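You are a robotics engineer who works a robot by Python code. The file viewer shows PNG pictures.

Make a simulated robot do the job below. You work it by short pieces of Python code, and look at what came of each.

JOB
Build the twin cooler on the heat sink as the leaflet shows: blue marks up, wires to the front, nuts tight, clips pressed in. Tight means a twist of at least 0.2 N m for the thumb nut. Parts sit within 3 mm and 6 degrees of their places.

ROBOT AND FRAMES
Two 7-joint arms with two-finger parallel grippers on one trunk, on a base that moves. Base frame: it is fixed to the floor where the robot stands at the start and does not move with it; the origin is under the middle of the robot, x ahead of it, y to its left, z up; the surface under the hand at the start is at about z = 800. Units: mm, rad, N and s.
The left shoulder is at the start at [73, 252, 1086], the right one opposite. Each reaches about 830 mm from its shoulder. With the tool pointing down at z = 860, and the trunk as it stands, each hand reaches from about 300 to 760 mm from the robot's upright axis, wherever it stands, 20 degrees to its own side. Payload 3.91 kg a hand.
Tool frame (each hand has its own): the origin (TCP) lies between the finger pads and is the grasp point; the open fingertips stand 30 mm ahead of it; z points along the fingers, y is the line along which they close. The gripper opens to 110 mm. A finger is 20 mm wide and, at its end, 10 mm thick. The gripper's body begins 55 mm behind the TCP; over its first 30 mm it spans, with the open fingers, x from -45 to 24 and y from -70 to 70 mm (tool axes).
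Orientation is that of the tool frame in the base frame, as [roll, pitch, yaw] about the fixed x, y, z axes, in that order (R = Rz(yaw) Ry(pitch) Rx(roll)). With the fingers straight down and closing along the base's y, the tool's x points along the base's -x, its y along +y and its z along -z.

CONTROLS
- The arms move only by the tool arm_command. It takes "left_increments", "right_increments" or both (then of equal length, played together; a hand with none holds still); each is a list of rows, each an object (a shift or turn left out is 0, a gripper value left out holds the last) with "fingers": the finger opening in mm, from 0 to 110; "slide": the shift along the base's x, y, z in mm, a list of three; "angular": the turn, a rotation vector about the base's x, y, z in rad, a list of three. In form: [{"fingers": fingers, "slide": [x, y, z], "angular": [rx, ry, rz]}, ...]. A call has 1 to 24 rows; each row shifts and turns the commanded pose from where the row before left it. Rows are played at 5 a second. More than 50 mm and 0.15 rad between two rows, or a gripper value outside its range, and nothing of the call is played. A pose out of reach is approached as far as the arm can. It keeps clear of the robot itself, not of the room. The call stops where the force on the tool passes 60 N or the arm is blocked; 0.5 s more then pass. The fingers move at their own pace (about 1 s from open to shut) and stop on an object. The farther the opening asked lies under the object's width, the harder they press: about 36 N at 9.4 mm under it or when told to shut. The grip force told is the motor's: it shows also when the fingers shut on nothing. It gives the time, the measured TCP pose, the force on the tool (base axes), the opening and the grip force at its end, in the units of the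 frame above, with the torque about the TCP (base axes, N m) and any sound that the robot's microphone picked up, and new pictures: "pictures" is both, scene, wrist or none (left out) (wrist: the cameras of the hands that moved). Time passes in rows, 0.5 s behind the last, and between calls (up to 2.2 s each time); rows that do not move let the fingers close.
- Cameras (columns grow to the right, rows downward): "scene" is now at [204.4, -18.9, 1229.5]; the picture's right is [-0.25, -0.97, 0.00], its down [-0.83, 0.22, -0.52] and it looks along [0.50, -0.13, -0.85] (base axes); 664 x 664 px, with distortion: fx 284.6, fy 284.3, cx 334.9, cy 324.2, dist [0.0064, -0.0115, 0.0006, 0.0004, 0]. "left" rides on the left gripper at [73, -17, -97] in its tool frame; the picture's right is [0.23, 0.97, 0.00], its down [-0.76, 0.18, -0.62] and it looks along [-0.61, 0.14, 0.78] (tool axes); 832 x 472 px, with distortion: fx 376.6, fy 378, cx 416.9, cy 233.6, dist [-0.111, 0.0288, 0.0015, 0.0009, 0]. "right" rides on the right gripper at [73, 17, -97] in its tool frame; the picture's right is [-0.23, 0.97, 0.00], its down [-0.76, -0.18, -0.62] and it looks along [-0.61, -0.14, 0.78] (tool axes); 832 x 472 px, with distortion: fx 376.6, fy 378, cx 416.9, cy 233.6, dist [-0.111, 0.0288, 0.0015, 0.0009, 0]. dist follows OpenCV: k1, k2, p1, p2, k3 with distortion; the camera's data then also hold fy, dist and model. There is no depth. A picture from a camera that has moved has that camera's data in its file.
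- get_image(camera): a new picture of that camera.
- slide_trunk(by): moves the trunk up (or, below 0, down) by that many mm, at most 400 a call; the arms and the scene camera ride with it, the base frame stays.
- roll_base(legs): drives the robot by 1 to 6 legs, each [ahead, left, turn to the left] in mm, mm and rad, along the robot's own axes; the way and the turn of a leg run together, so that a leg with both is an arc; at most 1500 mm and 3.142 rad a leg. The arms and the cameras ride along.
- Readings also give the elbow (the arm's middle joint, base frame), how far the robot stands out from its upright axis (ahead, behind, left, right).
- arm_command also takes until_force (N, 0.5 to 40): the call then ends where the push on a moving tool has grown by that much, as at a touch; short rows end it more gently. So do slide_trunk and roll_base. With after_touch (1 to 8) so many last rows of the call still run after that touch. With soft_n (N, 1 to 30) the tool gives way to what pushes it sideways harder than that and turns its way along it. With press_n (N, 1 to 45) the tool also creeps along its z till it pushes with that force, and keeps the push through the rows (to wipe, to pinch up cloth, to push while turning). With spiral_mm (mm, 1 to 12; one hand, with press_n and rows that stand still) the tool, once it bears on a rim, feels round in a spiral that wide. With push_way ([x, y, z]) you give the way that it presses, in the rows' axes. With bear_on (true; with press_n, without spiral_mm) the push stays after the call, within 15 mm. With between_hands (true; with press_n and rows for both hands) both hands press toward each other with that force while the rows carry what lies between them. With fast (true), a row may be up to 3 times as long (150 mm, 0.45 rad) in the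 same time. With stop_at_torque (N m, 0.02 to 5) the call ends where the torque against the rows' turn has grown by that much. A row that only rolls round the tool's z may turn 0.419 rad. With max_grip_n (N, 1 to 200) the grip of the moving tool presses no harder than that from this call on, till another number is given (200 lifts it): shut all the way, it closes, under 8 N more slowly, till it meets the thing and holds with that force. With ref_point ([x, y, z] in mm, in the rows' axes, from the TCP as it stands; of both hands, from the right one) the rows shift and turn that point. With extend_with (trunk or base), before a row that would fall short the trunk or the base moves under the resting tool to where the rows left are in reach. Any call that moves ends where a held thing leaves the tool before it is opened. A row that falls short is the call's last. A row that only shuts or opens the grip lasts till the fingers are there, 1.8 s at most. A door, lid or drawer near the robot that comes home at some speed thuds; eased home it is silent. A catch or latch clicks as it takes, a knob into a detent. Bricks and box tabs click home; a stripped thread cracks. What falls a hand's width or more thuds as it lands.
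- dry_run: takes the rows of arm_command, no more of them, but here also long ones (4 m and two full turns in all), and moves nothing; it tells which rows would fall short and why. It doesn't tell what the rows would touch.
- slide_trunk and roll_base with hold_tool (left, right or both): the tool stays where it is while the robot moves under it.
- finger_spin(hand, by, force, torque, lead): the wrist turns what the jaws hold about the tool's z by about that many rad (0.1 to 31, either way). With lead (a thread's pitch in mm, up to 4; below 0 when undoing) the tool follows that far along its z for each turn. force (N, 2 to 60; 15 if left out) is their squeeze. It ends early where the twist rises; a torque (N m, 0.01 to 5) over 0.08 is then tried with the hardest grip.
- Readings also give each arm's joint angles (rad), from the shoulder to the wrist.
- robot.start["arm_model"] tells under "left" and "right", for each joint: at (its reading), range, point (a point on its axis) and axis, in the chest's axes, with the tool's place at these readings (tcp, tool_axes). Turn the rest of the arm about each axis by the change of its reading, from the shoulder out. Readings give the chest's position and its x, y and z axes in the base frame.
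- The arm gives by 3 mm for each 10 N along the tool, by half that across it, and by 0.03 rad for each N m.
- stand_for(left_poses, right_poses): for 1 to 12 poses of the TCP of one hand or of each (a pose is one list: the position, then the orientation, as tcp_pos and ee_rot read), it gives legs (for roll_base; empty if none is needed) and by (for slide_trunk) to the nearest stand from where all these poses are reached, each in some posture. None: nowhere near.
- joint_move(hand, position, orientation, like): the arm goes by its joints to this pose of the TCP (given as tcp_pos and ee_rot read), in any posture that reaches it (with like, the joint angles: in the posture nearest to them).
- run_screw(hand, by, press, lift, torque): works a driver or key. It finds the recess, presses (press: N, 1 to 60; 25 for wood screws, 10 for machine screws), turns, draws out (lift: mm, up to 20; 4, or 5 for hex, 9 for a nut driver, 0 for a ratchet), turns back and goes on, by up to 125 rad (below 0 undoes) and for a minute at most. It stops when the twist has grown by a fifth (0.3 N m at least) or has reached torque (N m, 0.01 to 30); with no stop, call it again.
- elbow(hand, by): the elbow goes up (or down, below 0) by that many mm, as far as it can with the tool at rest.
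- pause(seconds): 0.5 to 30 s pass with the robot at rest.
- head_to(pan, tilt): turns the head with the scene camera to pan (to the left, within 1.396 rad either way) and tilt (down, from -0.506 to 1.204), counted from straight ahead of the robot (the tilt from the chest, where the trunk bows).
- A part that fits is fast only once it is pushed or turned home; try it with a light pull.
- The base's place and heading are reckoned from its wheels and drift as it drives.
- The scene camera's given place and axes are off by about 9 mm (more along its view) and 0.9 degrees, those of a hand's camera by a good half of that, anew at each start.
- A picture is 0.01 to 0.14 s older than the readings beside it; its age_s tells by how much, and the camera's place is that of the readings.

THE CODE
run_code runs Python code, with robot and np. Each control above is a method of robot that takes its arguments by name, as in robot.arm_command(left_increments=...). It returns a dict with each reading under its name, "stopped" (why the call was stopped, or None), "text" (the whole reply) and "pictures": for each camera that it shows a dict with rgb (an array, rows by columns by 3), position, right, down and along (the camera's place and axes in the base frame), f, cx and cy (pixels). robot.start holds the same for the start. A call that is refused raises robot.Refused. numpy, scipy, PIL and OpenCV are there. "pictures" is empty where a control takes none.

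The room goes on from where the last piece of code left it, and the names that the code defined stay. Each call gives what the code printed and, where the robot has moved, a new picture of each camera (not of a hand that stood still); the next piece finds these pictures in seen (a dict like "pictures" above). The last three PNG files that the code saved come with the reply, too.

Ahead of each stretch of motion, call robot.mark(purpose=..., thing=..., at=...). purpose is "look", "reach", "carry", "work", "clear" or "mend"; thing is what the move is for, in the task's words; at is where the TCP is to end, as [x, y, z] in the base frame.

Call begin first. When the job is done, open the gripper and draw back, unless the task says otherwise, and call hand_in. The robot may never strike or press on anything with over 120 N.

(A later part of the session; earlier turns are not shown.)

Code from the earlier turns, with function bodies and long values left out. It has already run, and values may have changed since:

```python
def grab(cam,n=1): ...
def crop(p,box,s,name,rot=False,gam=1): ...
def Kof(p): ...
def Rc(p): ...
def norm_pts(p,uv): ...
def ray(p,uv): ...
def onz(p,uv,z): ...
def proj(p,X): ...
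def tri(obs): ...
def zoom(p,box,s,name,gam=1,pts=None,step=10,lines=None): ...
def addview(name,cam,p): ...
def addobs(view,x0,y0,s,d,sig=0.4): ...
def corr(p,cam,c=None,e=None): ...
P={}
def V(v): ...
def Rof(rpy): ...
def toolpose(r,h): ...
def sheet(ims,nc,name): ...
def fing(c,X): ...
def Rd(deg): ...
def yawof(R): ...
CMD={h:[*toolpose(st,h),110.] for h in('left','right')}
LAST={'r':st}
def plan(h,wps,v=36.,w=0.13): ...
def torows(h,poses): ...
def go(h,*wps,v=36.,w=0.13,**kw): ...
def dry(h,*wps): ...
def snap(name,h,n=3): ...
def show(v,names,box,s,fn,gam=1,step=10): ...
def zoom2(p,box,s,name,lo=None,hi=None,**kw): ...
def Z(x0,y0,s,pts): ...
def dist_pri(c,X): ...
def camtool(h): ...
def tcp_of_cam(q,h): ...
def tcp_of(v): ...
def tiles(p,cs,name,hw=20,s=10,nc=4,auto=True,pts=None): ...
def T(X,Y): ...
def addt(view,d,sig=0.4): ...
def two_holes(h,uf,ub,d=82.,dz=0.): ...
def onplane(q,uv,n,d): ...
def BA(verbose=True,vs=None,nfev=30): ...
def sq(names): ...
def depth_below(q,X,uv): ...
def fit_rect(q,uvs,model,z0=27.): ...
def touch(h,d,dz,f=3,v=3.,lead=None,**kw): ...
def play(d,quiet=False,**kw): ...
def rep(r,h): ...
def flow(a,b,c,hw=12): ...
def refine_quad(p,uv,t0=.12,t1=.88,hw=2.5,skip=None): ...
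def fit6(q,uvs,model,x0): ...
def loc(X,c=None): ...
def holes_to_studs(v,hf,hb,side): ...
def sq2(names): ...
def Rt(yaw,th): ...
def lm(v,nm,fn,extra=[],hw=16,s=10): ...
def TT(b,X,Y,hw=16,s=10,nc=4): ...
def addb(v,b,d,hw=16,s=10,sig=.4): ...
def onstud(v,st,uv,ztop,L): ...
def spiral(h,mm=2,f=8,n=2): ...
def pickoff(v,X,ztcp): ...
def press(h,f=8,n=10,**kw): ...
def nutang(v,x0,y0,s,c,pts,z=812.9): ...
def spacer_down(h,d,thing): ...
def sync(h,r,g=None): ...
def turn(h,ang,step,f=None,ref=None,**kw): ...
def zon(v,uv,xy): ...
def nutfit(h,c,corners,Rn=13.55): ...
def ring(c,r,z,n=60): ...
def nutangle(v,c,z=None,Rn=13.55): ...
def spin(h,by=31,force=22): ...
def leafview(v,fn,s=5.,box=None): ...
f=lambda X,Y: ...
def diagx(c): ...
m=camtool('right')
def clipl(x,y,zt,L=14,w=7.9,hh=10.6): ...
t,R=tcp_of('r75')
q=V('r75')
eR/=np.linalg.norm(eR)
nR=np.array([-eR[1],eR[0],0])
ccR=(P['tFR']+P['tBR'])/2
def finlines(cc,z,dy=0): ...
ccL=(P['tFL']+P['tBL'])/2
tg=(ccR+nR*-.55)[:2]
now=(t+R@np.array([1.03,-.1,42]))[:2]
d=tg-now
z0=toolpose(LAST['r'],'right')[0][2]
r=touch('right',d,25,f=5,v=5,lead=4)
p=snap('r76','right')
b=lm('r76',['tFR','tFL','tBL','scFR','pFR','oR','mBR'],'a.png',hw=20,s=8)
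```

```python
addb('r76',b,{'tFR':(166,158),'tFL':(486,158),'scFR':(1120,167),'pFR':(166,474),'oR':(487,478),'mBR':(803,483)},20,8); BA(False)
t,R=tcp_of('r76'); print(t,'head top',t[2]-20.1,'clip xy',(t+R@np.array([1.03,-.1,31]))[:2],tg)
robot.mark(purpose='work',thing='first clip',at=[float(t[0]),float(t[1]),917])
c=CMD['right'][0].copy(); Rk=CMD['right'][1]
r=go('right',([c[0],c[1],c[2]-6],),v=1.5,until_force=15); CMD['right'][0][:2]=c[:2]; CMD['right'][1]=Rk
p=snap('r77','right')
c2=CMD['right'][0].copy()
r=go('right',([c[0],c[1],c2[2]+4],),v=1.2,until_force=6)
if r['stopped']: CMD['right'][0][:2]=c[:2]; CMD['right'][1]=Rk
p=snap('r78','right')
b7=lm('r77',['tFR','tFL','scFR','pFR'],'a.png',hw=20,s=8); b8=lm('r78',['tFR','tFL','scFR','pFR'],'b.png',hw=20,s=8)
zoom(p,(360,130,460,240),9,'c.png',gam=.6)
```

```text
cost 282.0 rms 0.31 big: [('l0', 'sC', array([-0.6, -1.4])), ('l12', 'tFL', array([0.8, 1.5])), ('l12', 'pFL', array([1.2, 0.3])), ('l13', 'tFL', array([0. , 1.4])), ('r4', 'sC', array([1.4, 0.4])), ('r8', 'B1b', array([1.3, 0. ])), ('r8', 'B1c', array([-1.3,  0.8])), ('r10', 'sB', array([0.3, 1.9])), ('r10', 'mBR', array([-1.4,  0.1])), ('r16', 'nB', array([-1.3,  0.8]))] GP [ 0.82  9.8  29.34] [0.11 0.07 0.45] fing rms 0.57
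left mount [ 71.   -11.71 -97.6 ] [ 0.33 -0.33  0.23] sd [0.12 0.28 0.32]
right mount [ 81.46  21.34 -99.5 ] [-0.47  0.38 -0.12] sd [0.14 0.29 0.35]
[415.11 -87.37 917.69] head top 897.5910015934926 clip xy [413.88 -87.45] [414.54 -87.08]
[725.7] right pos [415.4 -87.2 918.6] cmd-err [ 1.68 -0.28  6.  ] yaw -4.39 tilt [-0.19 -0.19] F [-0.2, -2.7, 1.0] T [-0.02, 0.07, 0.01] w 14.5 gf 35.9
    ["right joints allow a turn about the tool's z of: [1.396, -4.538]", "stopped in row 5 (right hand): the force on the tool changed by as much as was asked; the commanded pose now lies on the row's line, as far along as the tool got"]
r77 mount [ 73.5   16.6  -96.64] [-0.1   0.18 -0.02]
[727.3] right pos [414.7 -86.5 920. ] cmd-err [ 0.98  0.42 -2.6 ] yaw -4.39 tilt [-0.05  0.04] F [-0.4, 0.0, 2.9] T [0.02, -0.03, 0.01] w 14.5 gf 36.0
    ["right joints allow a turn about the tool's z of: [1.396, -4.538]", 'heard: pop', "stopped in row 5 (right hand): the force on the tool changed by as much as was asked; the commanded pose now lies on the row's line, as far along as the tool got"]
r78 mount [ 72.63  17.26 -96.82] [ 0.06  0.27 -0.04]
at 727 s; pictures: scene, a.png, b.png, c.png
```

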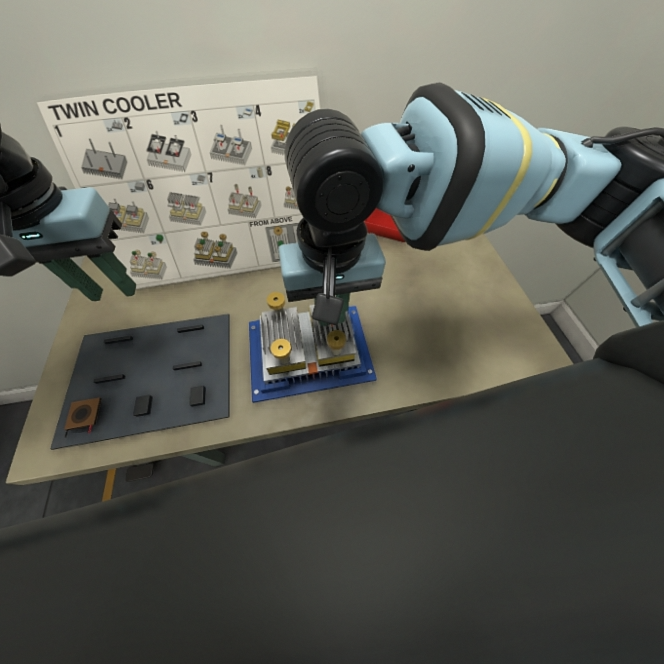

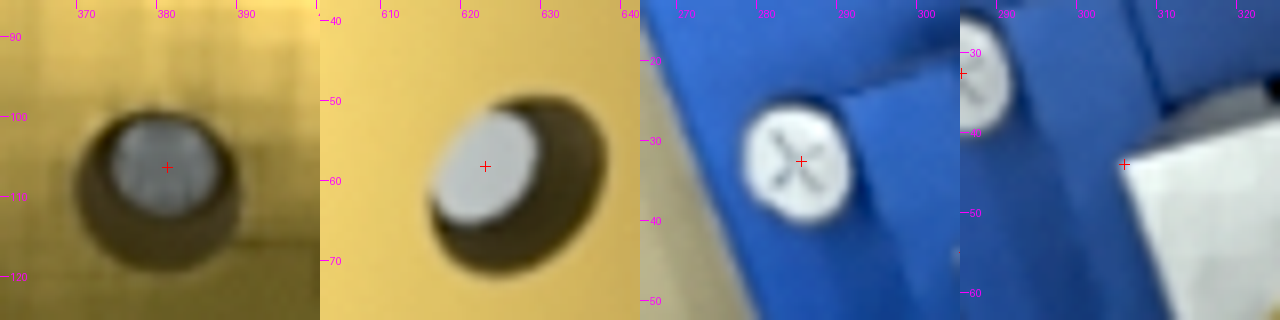

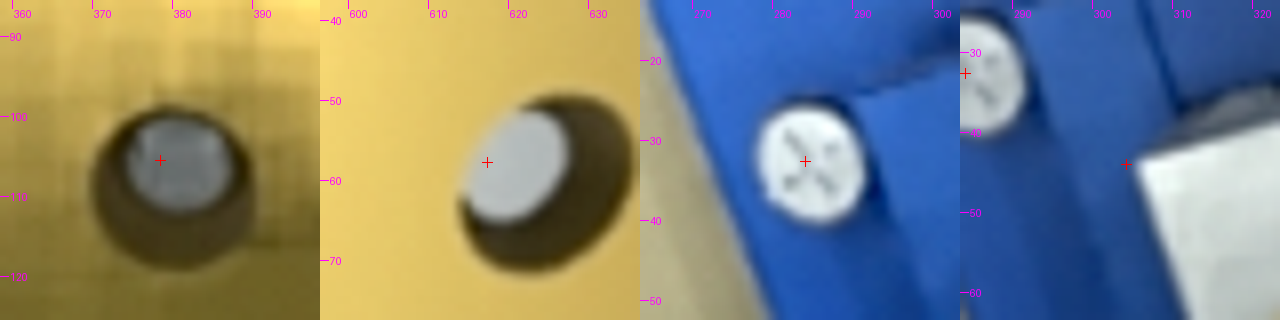

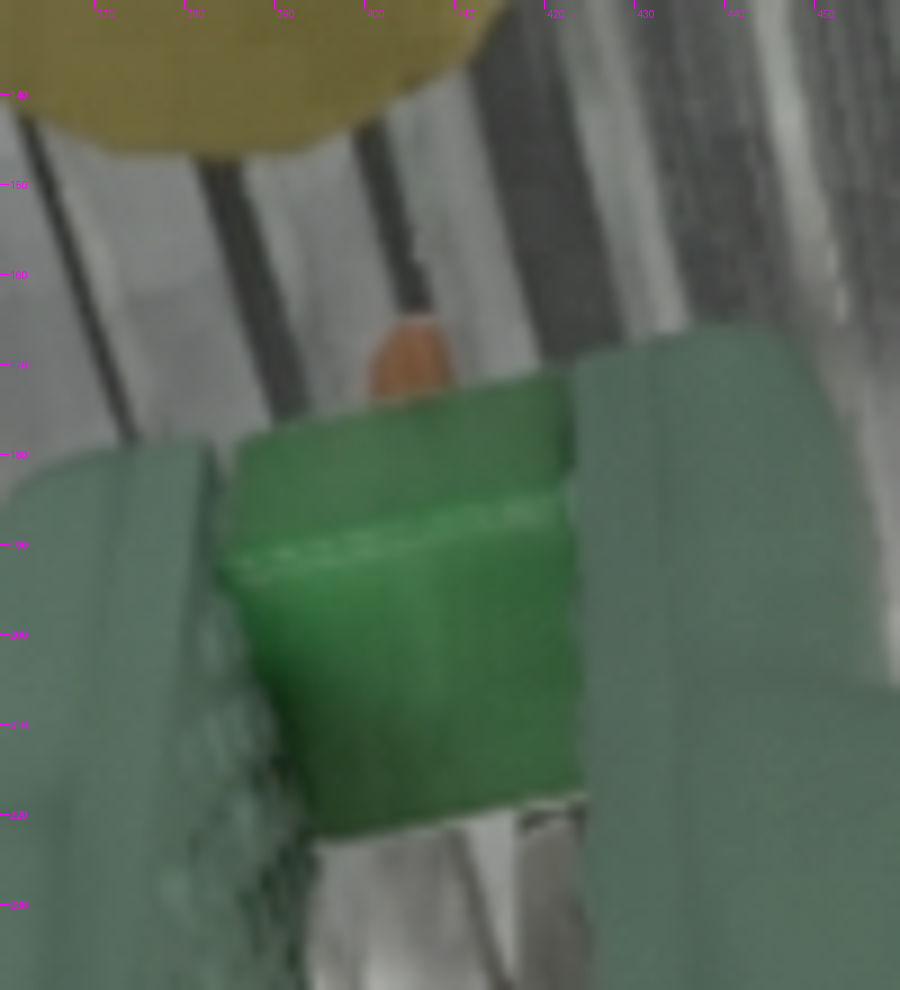

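```python
robot.mark(purpose='mend',thing='first clip (freed by the pull)',at=[415.5,-87.1,917.7])
c=CMD['right'][0].copy(); xy=c[:2]+[.4,0]
r=go('right',([*xy,c[2]+16],),v=8,until_force=12)
print(r['stopped'])
r=touch('right',[0,0],22,f=12,v=4,lead=4)
p=snap('r79','right')
b=lm('r79',['tFR','tFL','tBL','scFR','pFR','oR','mBR'],'a.png',hw=20,s=8)
zoom(p,(360,130,460,240),9,'c.png',gam=.6)
```

```text
[728.6] right pos [414.4 -87.1 934.9] cmd-err [ 0.28 -0.18 -1.1 ] yaw -4.45 tilt [-0.06 -0.09] F [-0.5, -0.4, -0.5] T [-0.01, 0.01, -0.04] w 14.5 gf 36.2
    ["right joints allow a turn about the tool's z of: [1.396, -4.538]"]
None
[730.7] right pos [414.9 -86.9 918.7] cmd-err [0.78 0.02 4.7 ] yaw -4.33 tilt [-0.24 -0.07] F [-2.1, -0.2, -0.4] T [0.02, 0.1, 0.01] w 14.5 gf 36.0
    ["right joints allow a turn about the tool's z of: [1.396, -4.538]", 'heard: snap', "stopped in row 7 (right hand): the force on the tool changed by as much as was asked; the commanded pose now lies on the row's line, as far along as the tool got"]
r79 mount [ 72.32  16.06 -97.04] [0.   0.2  0.02]
at 731 s; pictures: scene, a.png, c.png
```

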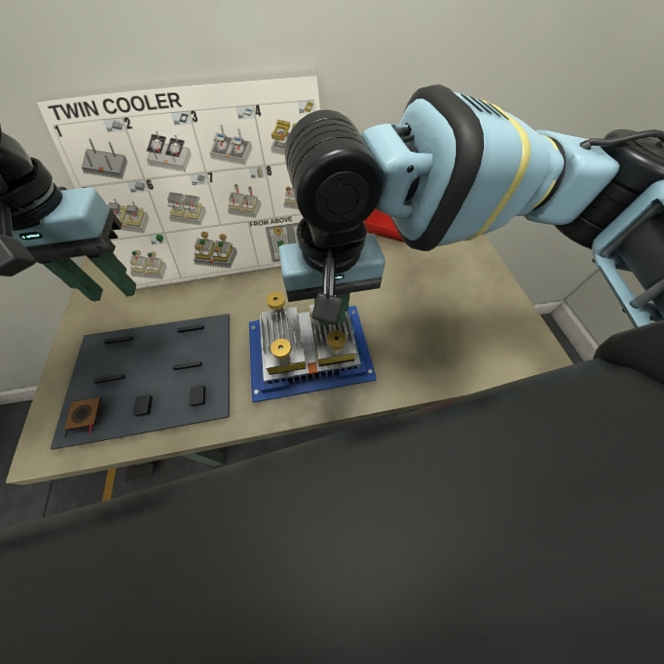

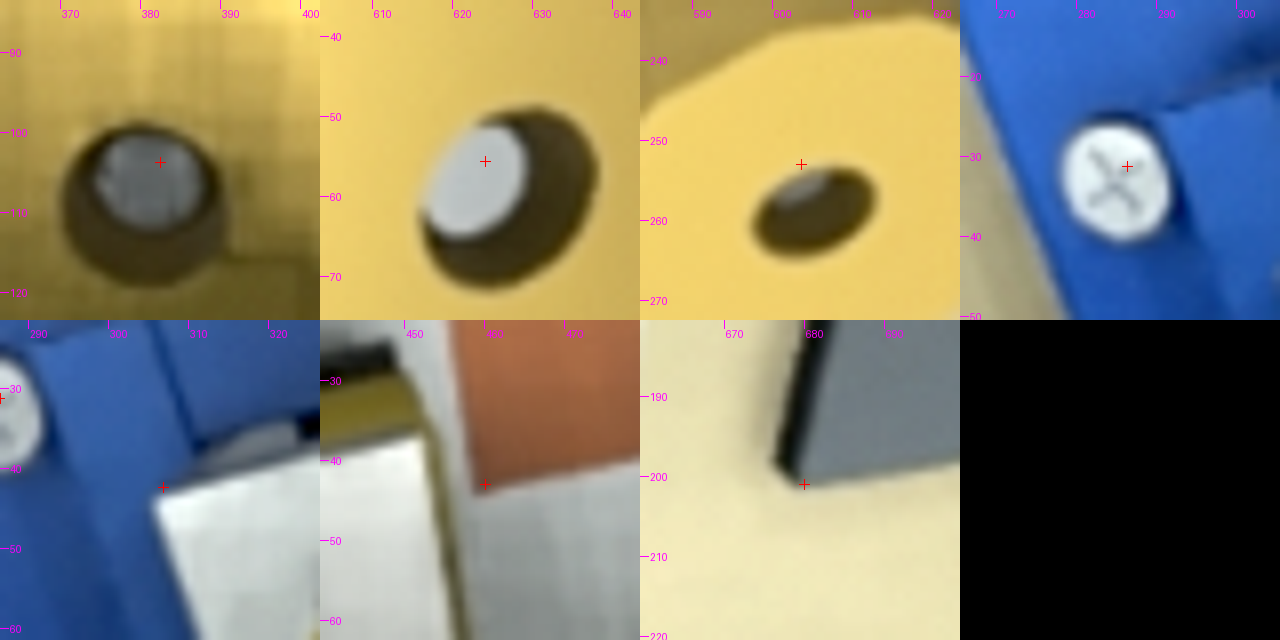

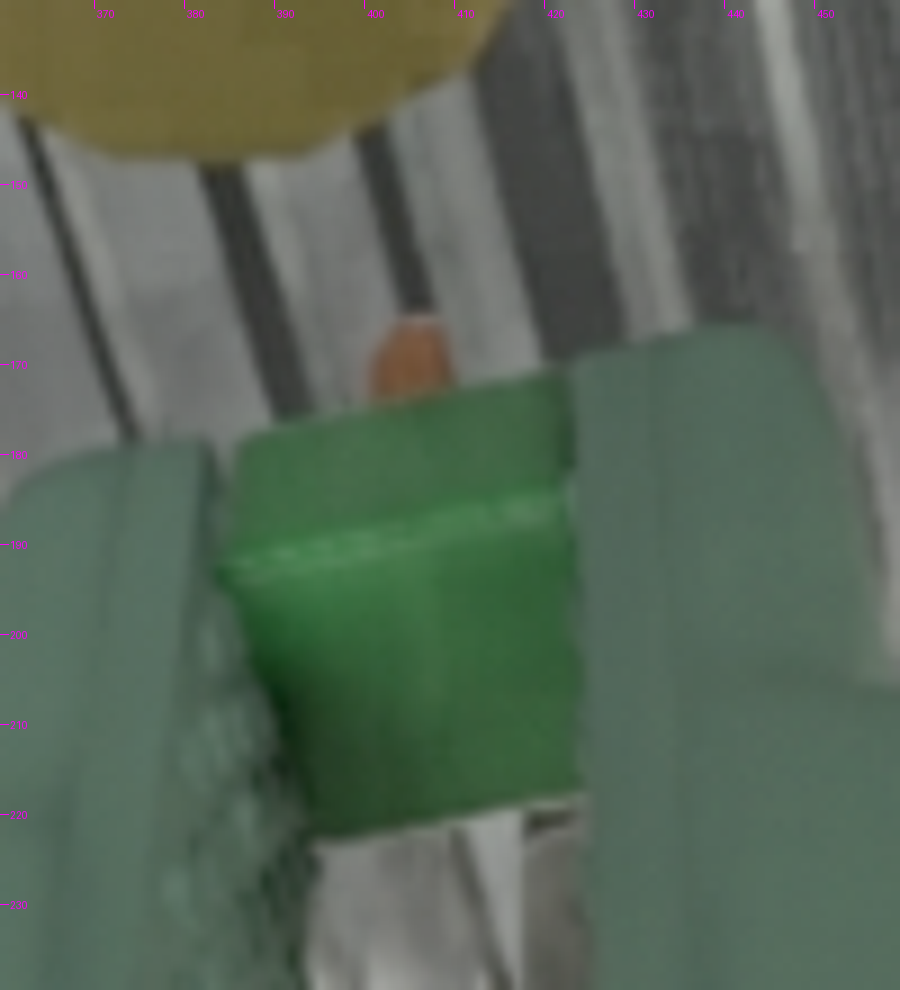

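```python
robot.mark(purpose='work',thing='first clip',at=[415,-87.2,918])
def lightpull(h,f=2.2):
    c=CMD[h][0].copy(); Rk=CMD[h][1]
    r=go(h,([c[0],c[1],c[2]+2.4],),v=.4,until_force=f)
    if r['stopped']: CMD[h][0][:2]=c[:2]; CMD[h][1]=Rk
    return r
r=lightpull('right')
p=snap('r80','right')
zoom(p,(360,130,460,240),9,'c.png',gam=.6)
```

```text
[732.3] right pos [414.8 -86.9 918.7] cmd-err [ 0.68  0.02 -2.4 ] yaw -4.33 tilt [-0.12 -0.08] F [0.9, -0.2, 0.2] T [0.04, 0.06, -0.01] w 14.5 gf 36.4
    ["right joints allow a turn about the tool's z of: [1.396, -4.538]", "stopped in row 6 (right hand): the force on the tool changed by as much as was asked; the commanded pose now lies on the row's line, as far along as the tool got"]
r80 mount [ 72.32  16.04 -97.08] [0.   0.22 0.03]
at 732 s; pictures: scene, c.png
```

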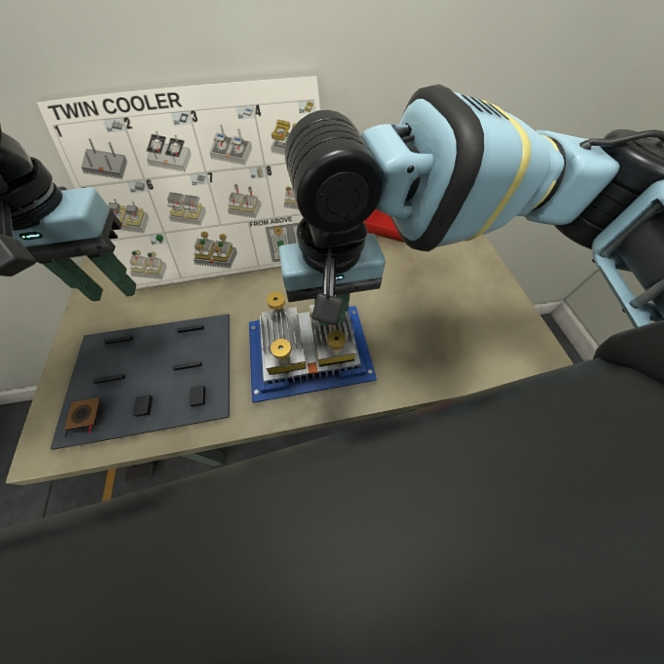

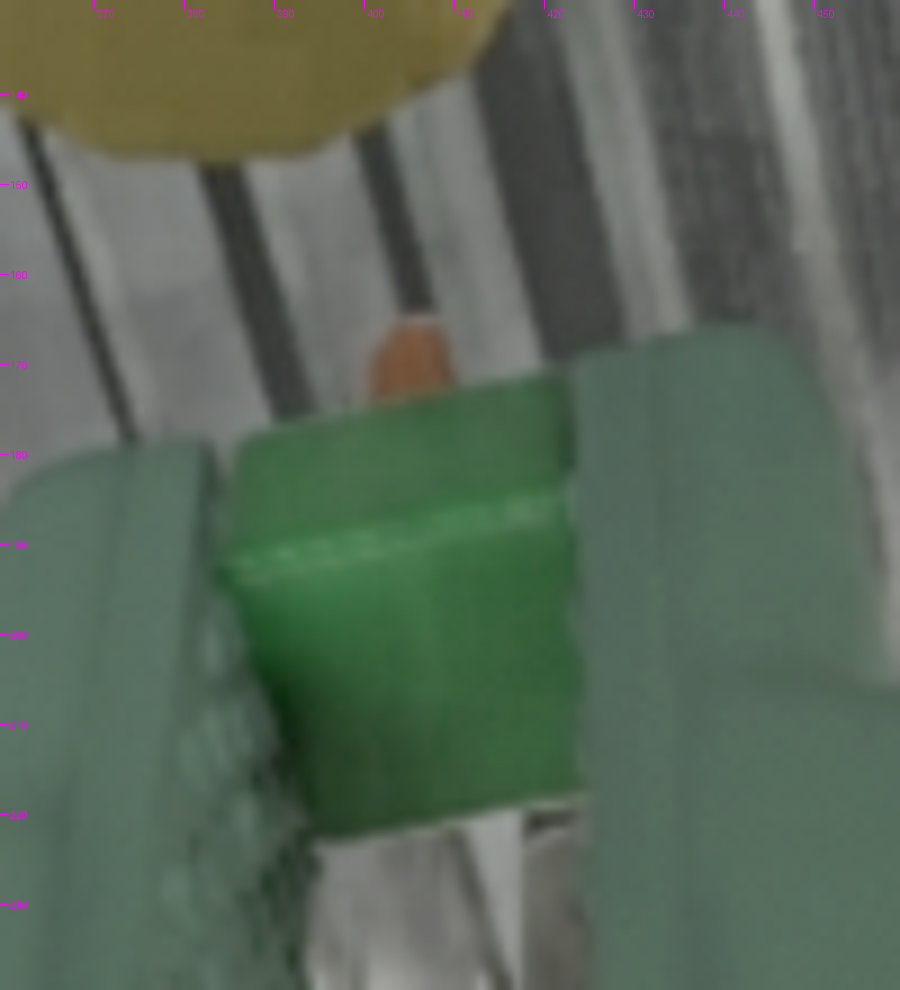

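```python
robot.mark(purpose='clear',thing='first clip',at=[415,-87,948])
r=go('right',(None,None,30))
c=CMD['right'][0].copy(); cL=P['cL']; xy=cL[:2]+[-.8,0]
robot.mark(purpose='reach',thing='second clip',at=[float(cL[0]),float(cL[1]),847.7])
wps=[([c[0],c[1],950],),([505,-76,950],Rd(-4.7),32),([xy[0]-3,xy[1],912],),([*xy,897],),([*xy,878],)]
r=go('right',*wps,v=32)
p=snap('r81','right')
zoom(p,(250,80,490,230),5,'b.png',gam=.7,pts=proj(V('r81'),np.array([P['cR'],P['cL']])))
s=snap('s7','scene'); zoom(s,(240,270,400,410),7,'a.png')
```

```text
[732.8] right pos [414.5 -86.3 919.9] cmd-err [0.38 0.62 1.2 ] yaw -4.33 tilt [-0.12 -0.08] F [0.5, -0.3, -0.3] T [0.03, 0.01, 0.0] w 30.0 gf 0.0
    ["right joints allow a turn about the tool's z of: [1.396, -4.538]"]
[734.9] right pos [560.9 -71.1 878.3] cmd-err [ 0.47 -0.55  0.3 ] yaw -4.27 tilt [-0.06 -0.03] F [-0.1, -0.7, -0.3] T [-0.01, 0.03, 0.0] w 31.8 gf 0.0
    ["right joints allow a turn about the tool's z of: [1.745, -4.189]"]
r81 mount [ 71.95  18.04 -96.64] [-0.06  0.19  0.15]
at 735 s; pictures: scene, right, b.png, a.png
```

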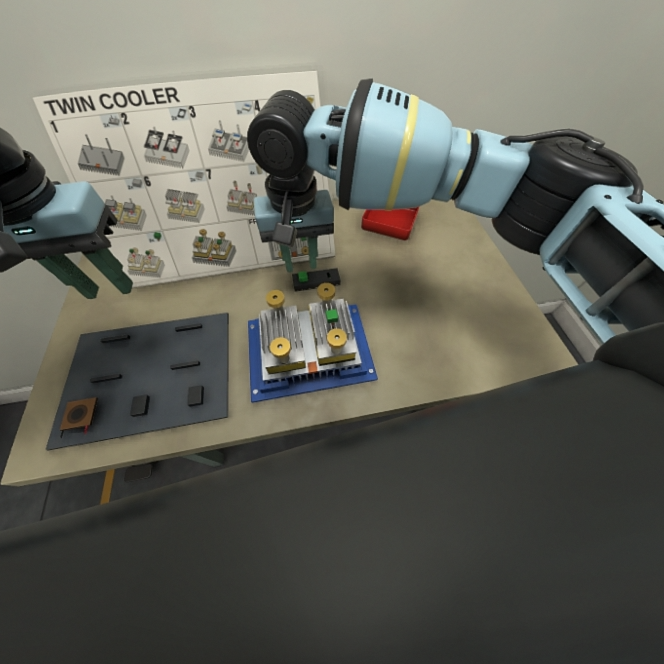

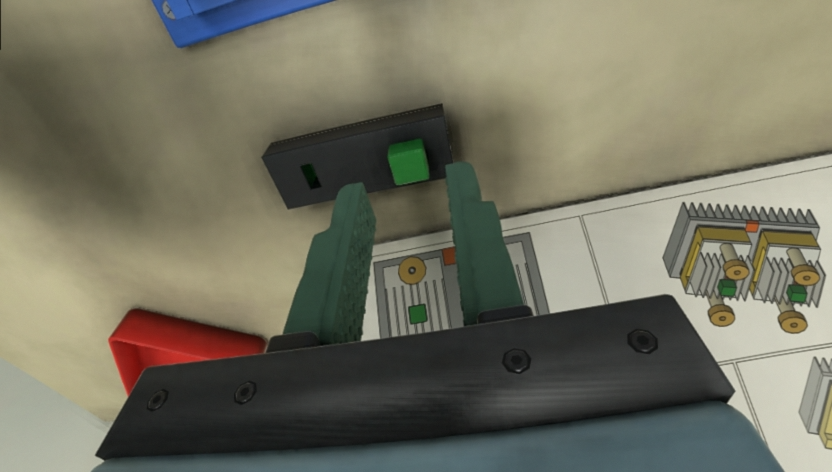

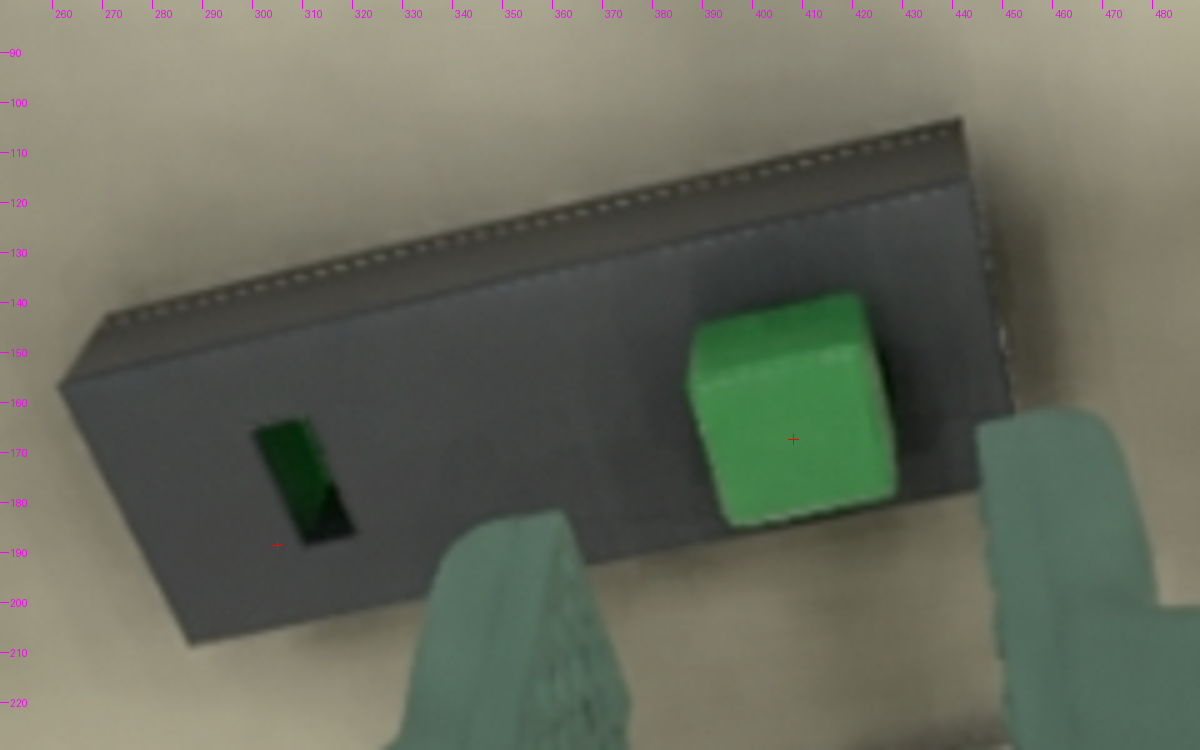

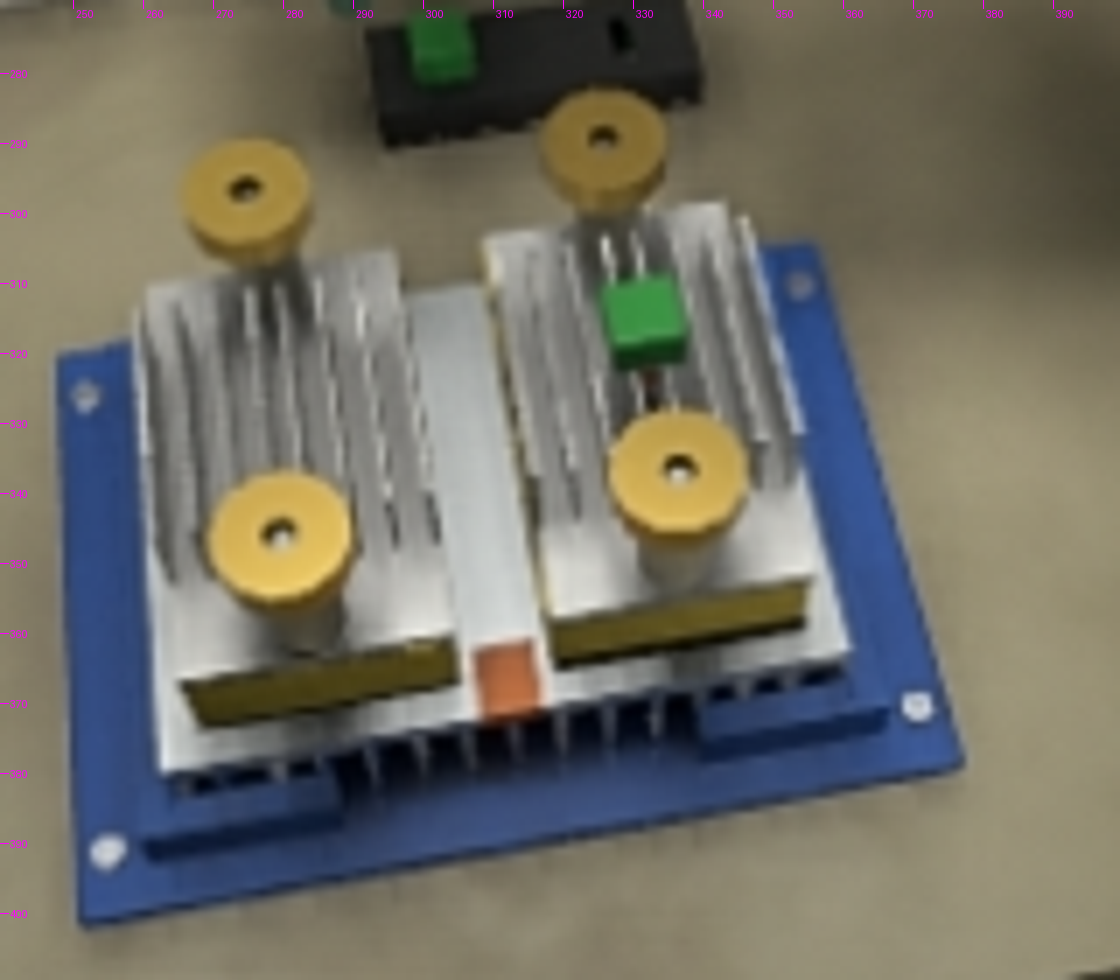

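```python
addobs('r81',250,80,5,{'cL':diagx([(686,381),(866,340),(898,493),(731,529)])})
BA(['cL'])
tgt=pickoff('r81',P['cL'],847.5)
r=go('right',(tgt,Rd(-4.9),28),v=16)
r=go('right',(None,None,0))
p=snap('r82','right'); t82,R82=tcp_of('r82'); print(t82,R82.T@(P['cL']-t82))
if 13<r['right_gripper_width']<17:
    xy=ccL[:2]+[-.6,-.4]
    robot.mark(purpose='carry',thing='second clip',at=[float(ccL[0]),float(ccL[1]),918])
    c=CMD['right'][0].copy()
    r=go('right',([c[0],c[1],c[2]+20],),v=7,until_force=15)
    if not r['stopped']:
        r=go('right',([548,-35,893],),([522,-12,932],),([480,-12,962],),([xy[0]+5,xy[1],961],),([*xy,955],),([*xy,941],),v=22)
    p=snap('r83','right')
    b=lm('r83',['tFL','tFR','tBR','scFL','pFL','oR','mBR','scFR'],'a.png',hw=20,s=8)
    zoom(p,(375,150,440,230),13,'b.png',gam=.6,lines=clipl(1.03,0,20.1))
```

```text
cost 282.0 rms 0.31 big: [('l0', 'sC', array([-0.6, -1.4])), ('l12', 'tFL', array([0.8, 1.5])), ('l12', 'pFL', array([1.2, 0.3])), ('l13', 'tFL', array([0. , 1.4])), ('r4', 'sC', array([1.4, 0.4])), ('r8', 'B1b', array([1.3, 0. ])), ('r8', 'B1c', array([-1.3,  0.8])), ('r10', 'sB', array([0.3, 1.9])), ('r10', 'mBR', array([-1.4,  0.1])), ('r16', 'nB', array([-1.3,  0.8]))] GP [ 0.82  9.8  29.34] [0.11 0.07 0.45] fing rms 0.57
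left mount [ 71.   -11.71 -97.6 ] [ 0.33 -0.33  0.23] sd [0.12 0.28 0.32]
right mount [ 81.46  21.34 -99.5 ] [-0.47  0.38 -0.12] sd [0.14 0.29 0.35]
cL [561.23 -70.55 827.18] [0.22 0.18 0.43]
tcp [562.12 -70.43 877.4 ] yaw -4.42 cmd [560.43 -70.55 878.  ] -> [559.53 -70.67 848.1 ]
[735.8] right pos [560.8 -70.4 849.1] cmd-err [1.27 0.27 1.  ] yaw -4.39 tilt [-0.06 -0.03] F [-0.6, 0.3, 1.1] T [-0.03, -0.03, -0.01] w 27.9 gf 0.1
    ["right joints allow a turn about the tool's z of: [1.745, -4.189]"]
[736.3] right pos [560.9 -70.4 849.1] cmd-err [1.37 0.27 1.  ] yaw -4.79 tilt [-0.06 -0.03] F [0.9, -0.1, 0.5] T [-0.01, 0.0, 0.01] w 14.6 gf 36.2
    ["right joints allow a turn about the tool's z of: [1.745, -4.189]"]
r82 mount [ 71.64  17.83 -96.34] [ 0.04  0.05 -0.03]
[562.74 -69.74 848.08] [ 1.4 -0.9 20.9]
[737.8] right pos [559.8 -70.  867.9] cmd-err [ 0.27  0.67 -0.2 ] yaw -4.79 tilt [-0.06 -0.03] F [-0.3, -0.8, 0.2] T [-0.02, 0.0, 0.0] w 14.6 gf 36.3
    ["right joints allow a turn about the tool's z of: [1.745, -4.189]"]
[740.5] right pos [420.  -10.1 940.2] cmd-err [-0.32  1.18 -0.8 ] yaw -4.79 tilt [-0.06 -0.03] F [0.3, -0.5, -1.1] T [0.02, 0.01, 0.01] w 14.6 gf 36.4
    ["right joints allow a turn about the tool's z of: [1.222, -4.538]"]
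r83 mount [ 72.44  16.56 -97.94] [-0.01  0.29 -0.08]
at 741 s; pictures: scene, right, a.png, b.png
```

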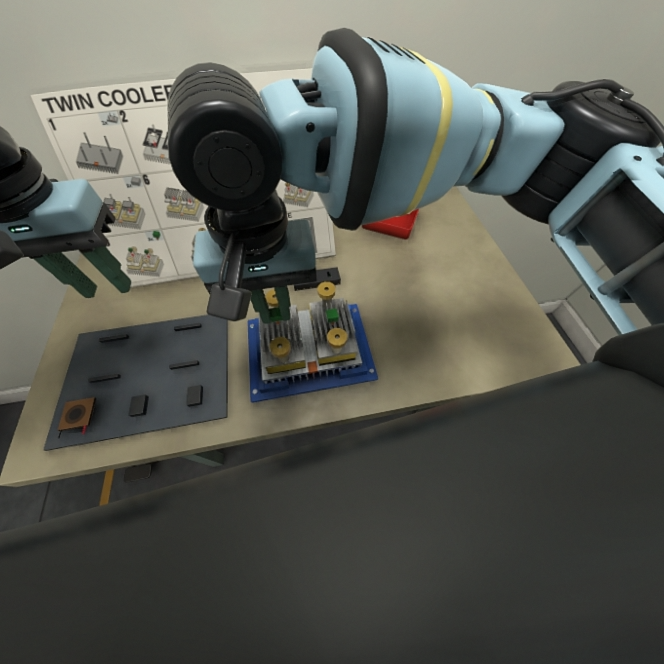

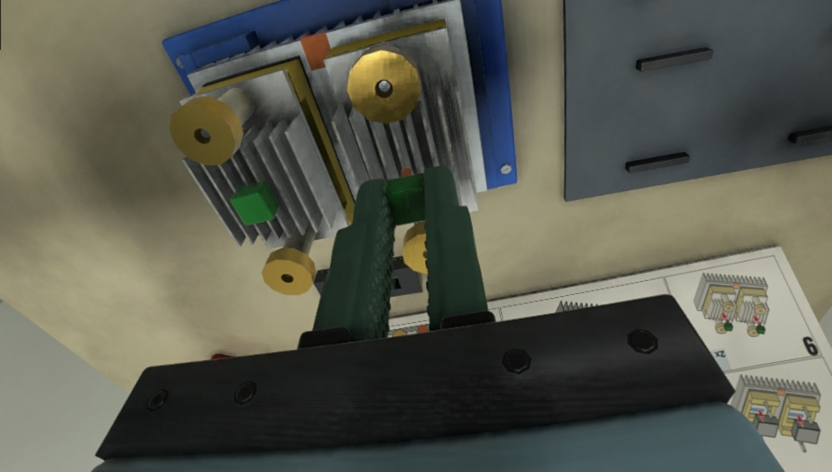

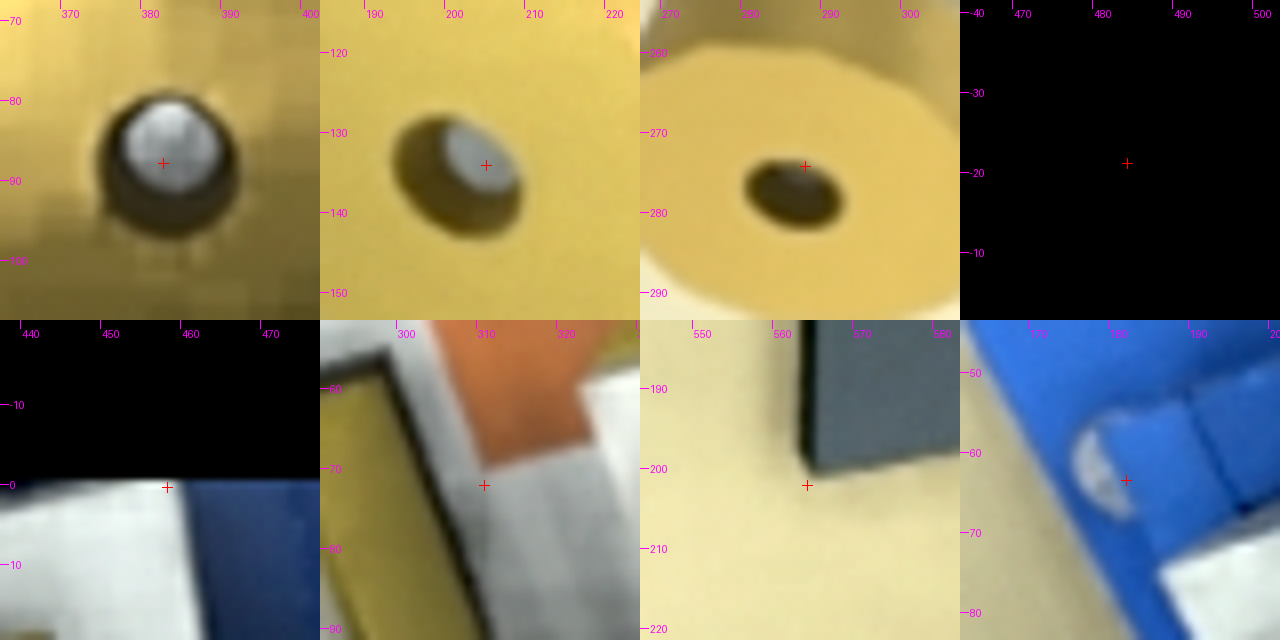

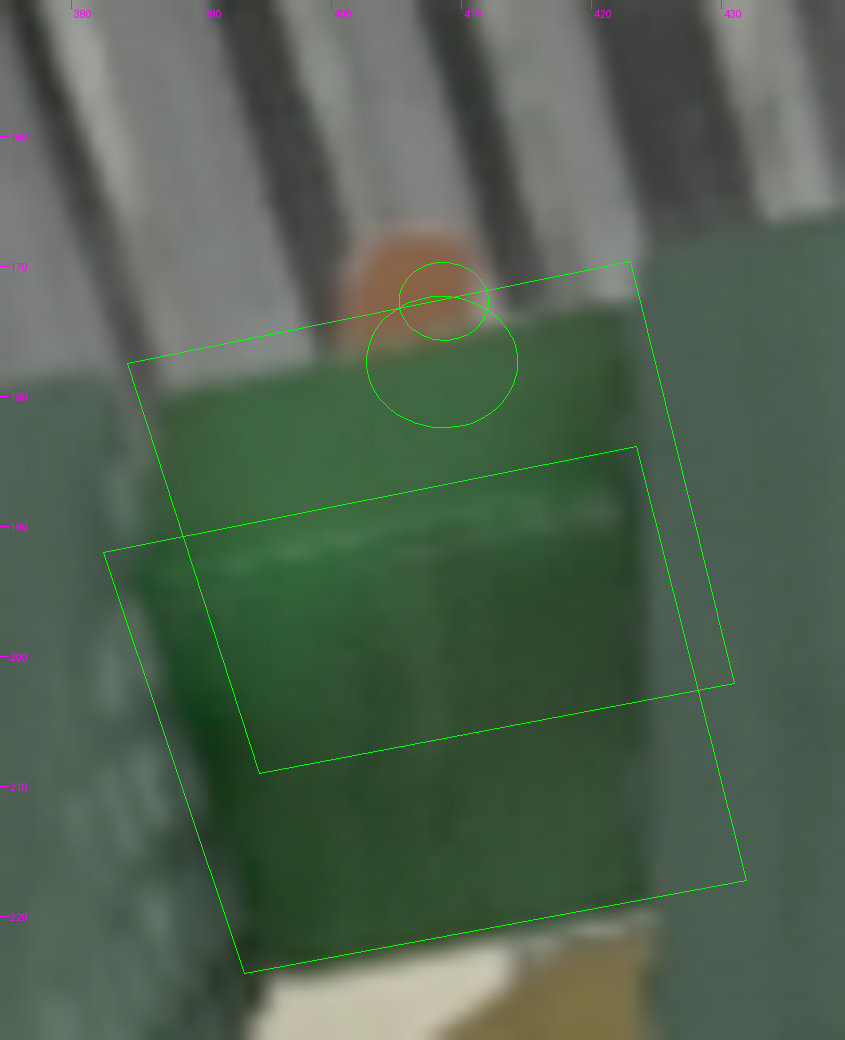

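```python
addb('r83',b,{'tFL':(171,146),'tFR':(482,153),'oR':(484,472),'mBR':(814,475),'pFR':(1158,570)},20,8); BA(False)
t,R=tcp_of('r83'); print(t,yawof(R),np.degrees(R[:2,2]),CMD['right'][0])
q=V('r83'); ccL=(P['tFL']+P['tBL'])/2
zoom(q,(320,90,480,190),7.5,'a.png',gam=.8,lines=finlines(ccL,886.3,-.5))
def sqw(c,z,w=7.8): return proj(q,np.array([np.r_[(c+eR*a*w+nR*b*w)[:2],z] for a,b in ((1,1),(1,-1),(-1,-1),(-1,1),(1,1))]))
zoom(q,(170,120,350,260),6.5,'b.png',gam=.8,lines=finlines(ccR,886.3,-.55)+[sqw(ccR-.55*nR,897.4)])
```

```text
cost 283.6 rms 0.30 big: [('l0', 'sC', array([-0.6, -1.4])), ('l12', 'tFL', array([0.8, 1.5])), ('l12', 'pFL', array([1.2, 0.3])), ('l13', 'tFL', array([-0. ,  1.4])), ('r4', 'sC', array([1.4, 0.4])), ('r8', 'B1b', array([1.3, 0. ])), ('r8', 'B1c', array([-1.3,  0.8])), ('r10', 'sB', array([0.3, 1.9])), ('r10', 'mBR', array([-1.4,  0. ])), ('r16', 'nB', array([-1.3,  0.9]))] GP [ 0.82  9.8  29.34] [0.11 0.07 0.45] fing rms 0.57
left mount [ 71.   -11.71 -97.61] [ 0.33 -0.33  0.23] sd [0.12 0.28 0.32]
right mount [ 81.46  21.33 -99.48] [-0.48  0.39 -0.12] sd [0.14 0.29 0.35]
[421.32 -11.1  940.08] -4.738680513198216 [-0.28  0.02] [420.32 -11.28 941.  ]
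at 741 s; pictures: a.png, b.png
```

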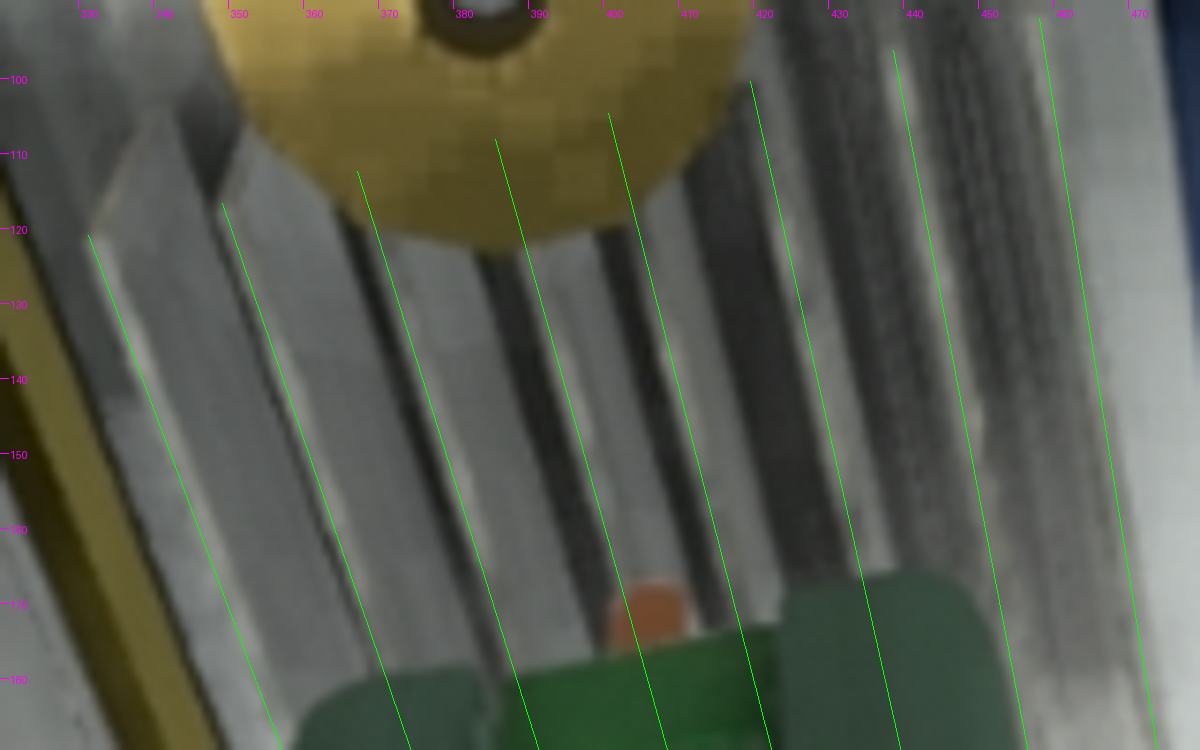

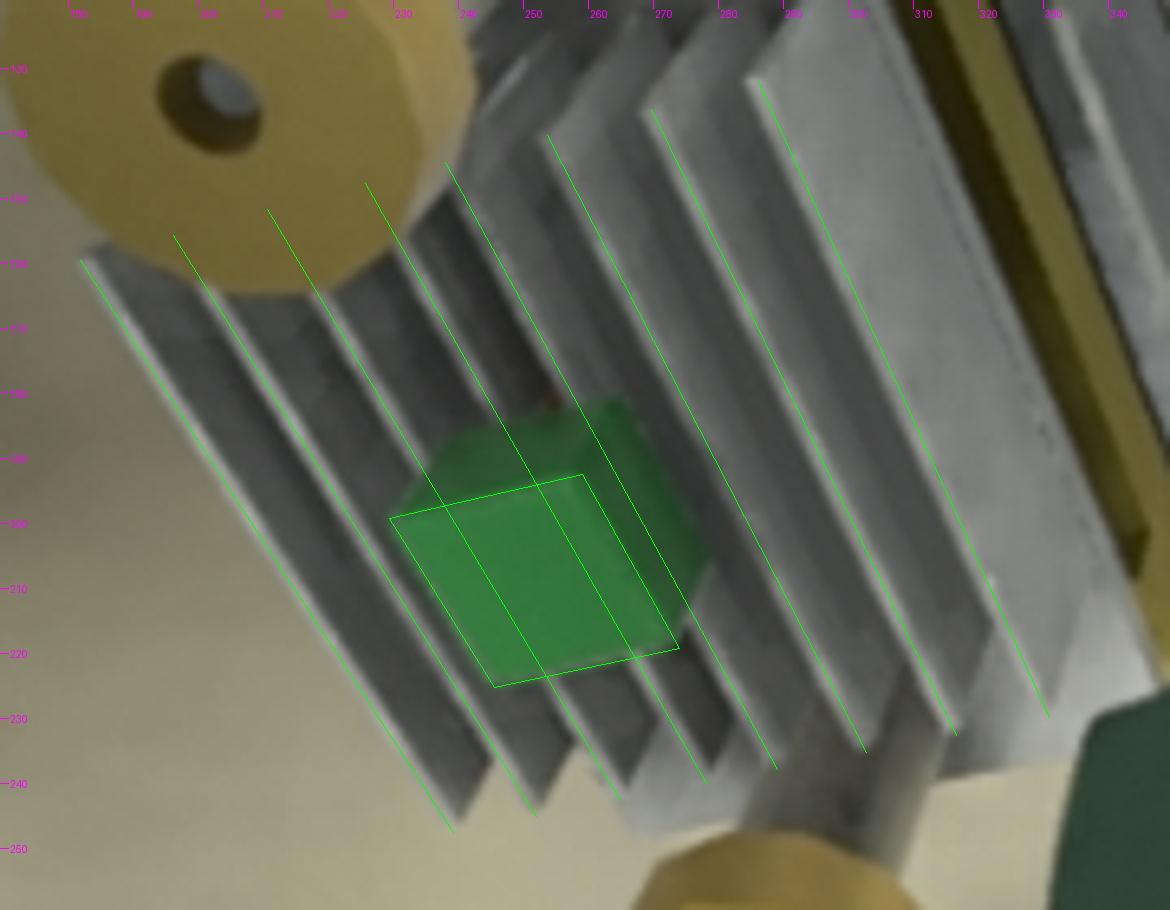

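```python
tg=(ccL+nR*-.3)[:2]; now=(t+R@np.array([0,-.05,42]))[:2]; d=tg-now; print(tg,now,d)
robot.mark(purpose='work',thing='second clip',at=[float(tg[0]),float(tg[1]),917.7])
z0=toolpose(LAST['r'],'right')[0][2]
r=touch('right',d,28,f=12,v=4,lead=4)
print('down',z0-toolpose(r,'right')[0][2])
p=snap('r84','right')
zoom(p,(360,130,460,240),9,'c.png',gam=.6)
if 'snap' in r['text']:
    r=lightpull('right')
    p=snap('r85','right')
    zoom(p,(360,130,460,240),9,'b.png',gam=.6)
```

```text
[420.89 -11.17] [421.1  -11.14] [-0.22 -0.03]
[743.0] right pos [420.9  -9.6 920.2] cmd-err [0.8  1.71 7.2 ] yaw -4.79 tilt [0.06 0.09] F [-0.1, 0.1, 0.1] T [0.08, -0.02, 0.0] w 14.6 gf 35.8
    ["right joints allow a turn about the tool's z of: [1.222, -4.538]", 'heard: snap', "stopped in row 9 (right hand): the force on the tool changed by as much as was asked; the commanded pose now lies on the row's line, as far along as the tool got"]
down 20.0
r84 mount [ 72.88  13.61 -96.45] [0.02 0.17 0.05]
[744.5] right pos [420.9  -9.6 920.2] cmd-err [ 0.8   1.71 -2.4 ] yaw -4.79 tilt [-0.05  0.1 ] F [0.1, -1.0, -0.8] T [0.03, -0.02, 0.02] w 14.6 gf 36.2
    ["right joints allow a turn about the tool's z of: [1.222, -4.538]", "stopped in row 5 (right hand): the force on the tool changed by as much as was asked; the commanded pose now lies on the row's line, as far along as the tool got"]
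r85 mount [ 72.97  13.62 -96.31] [0.05 0.1  0.05]
at 744 s; pictures: scene, right, c.png, b.png
```

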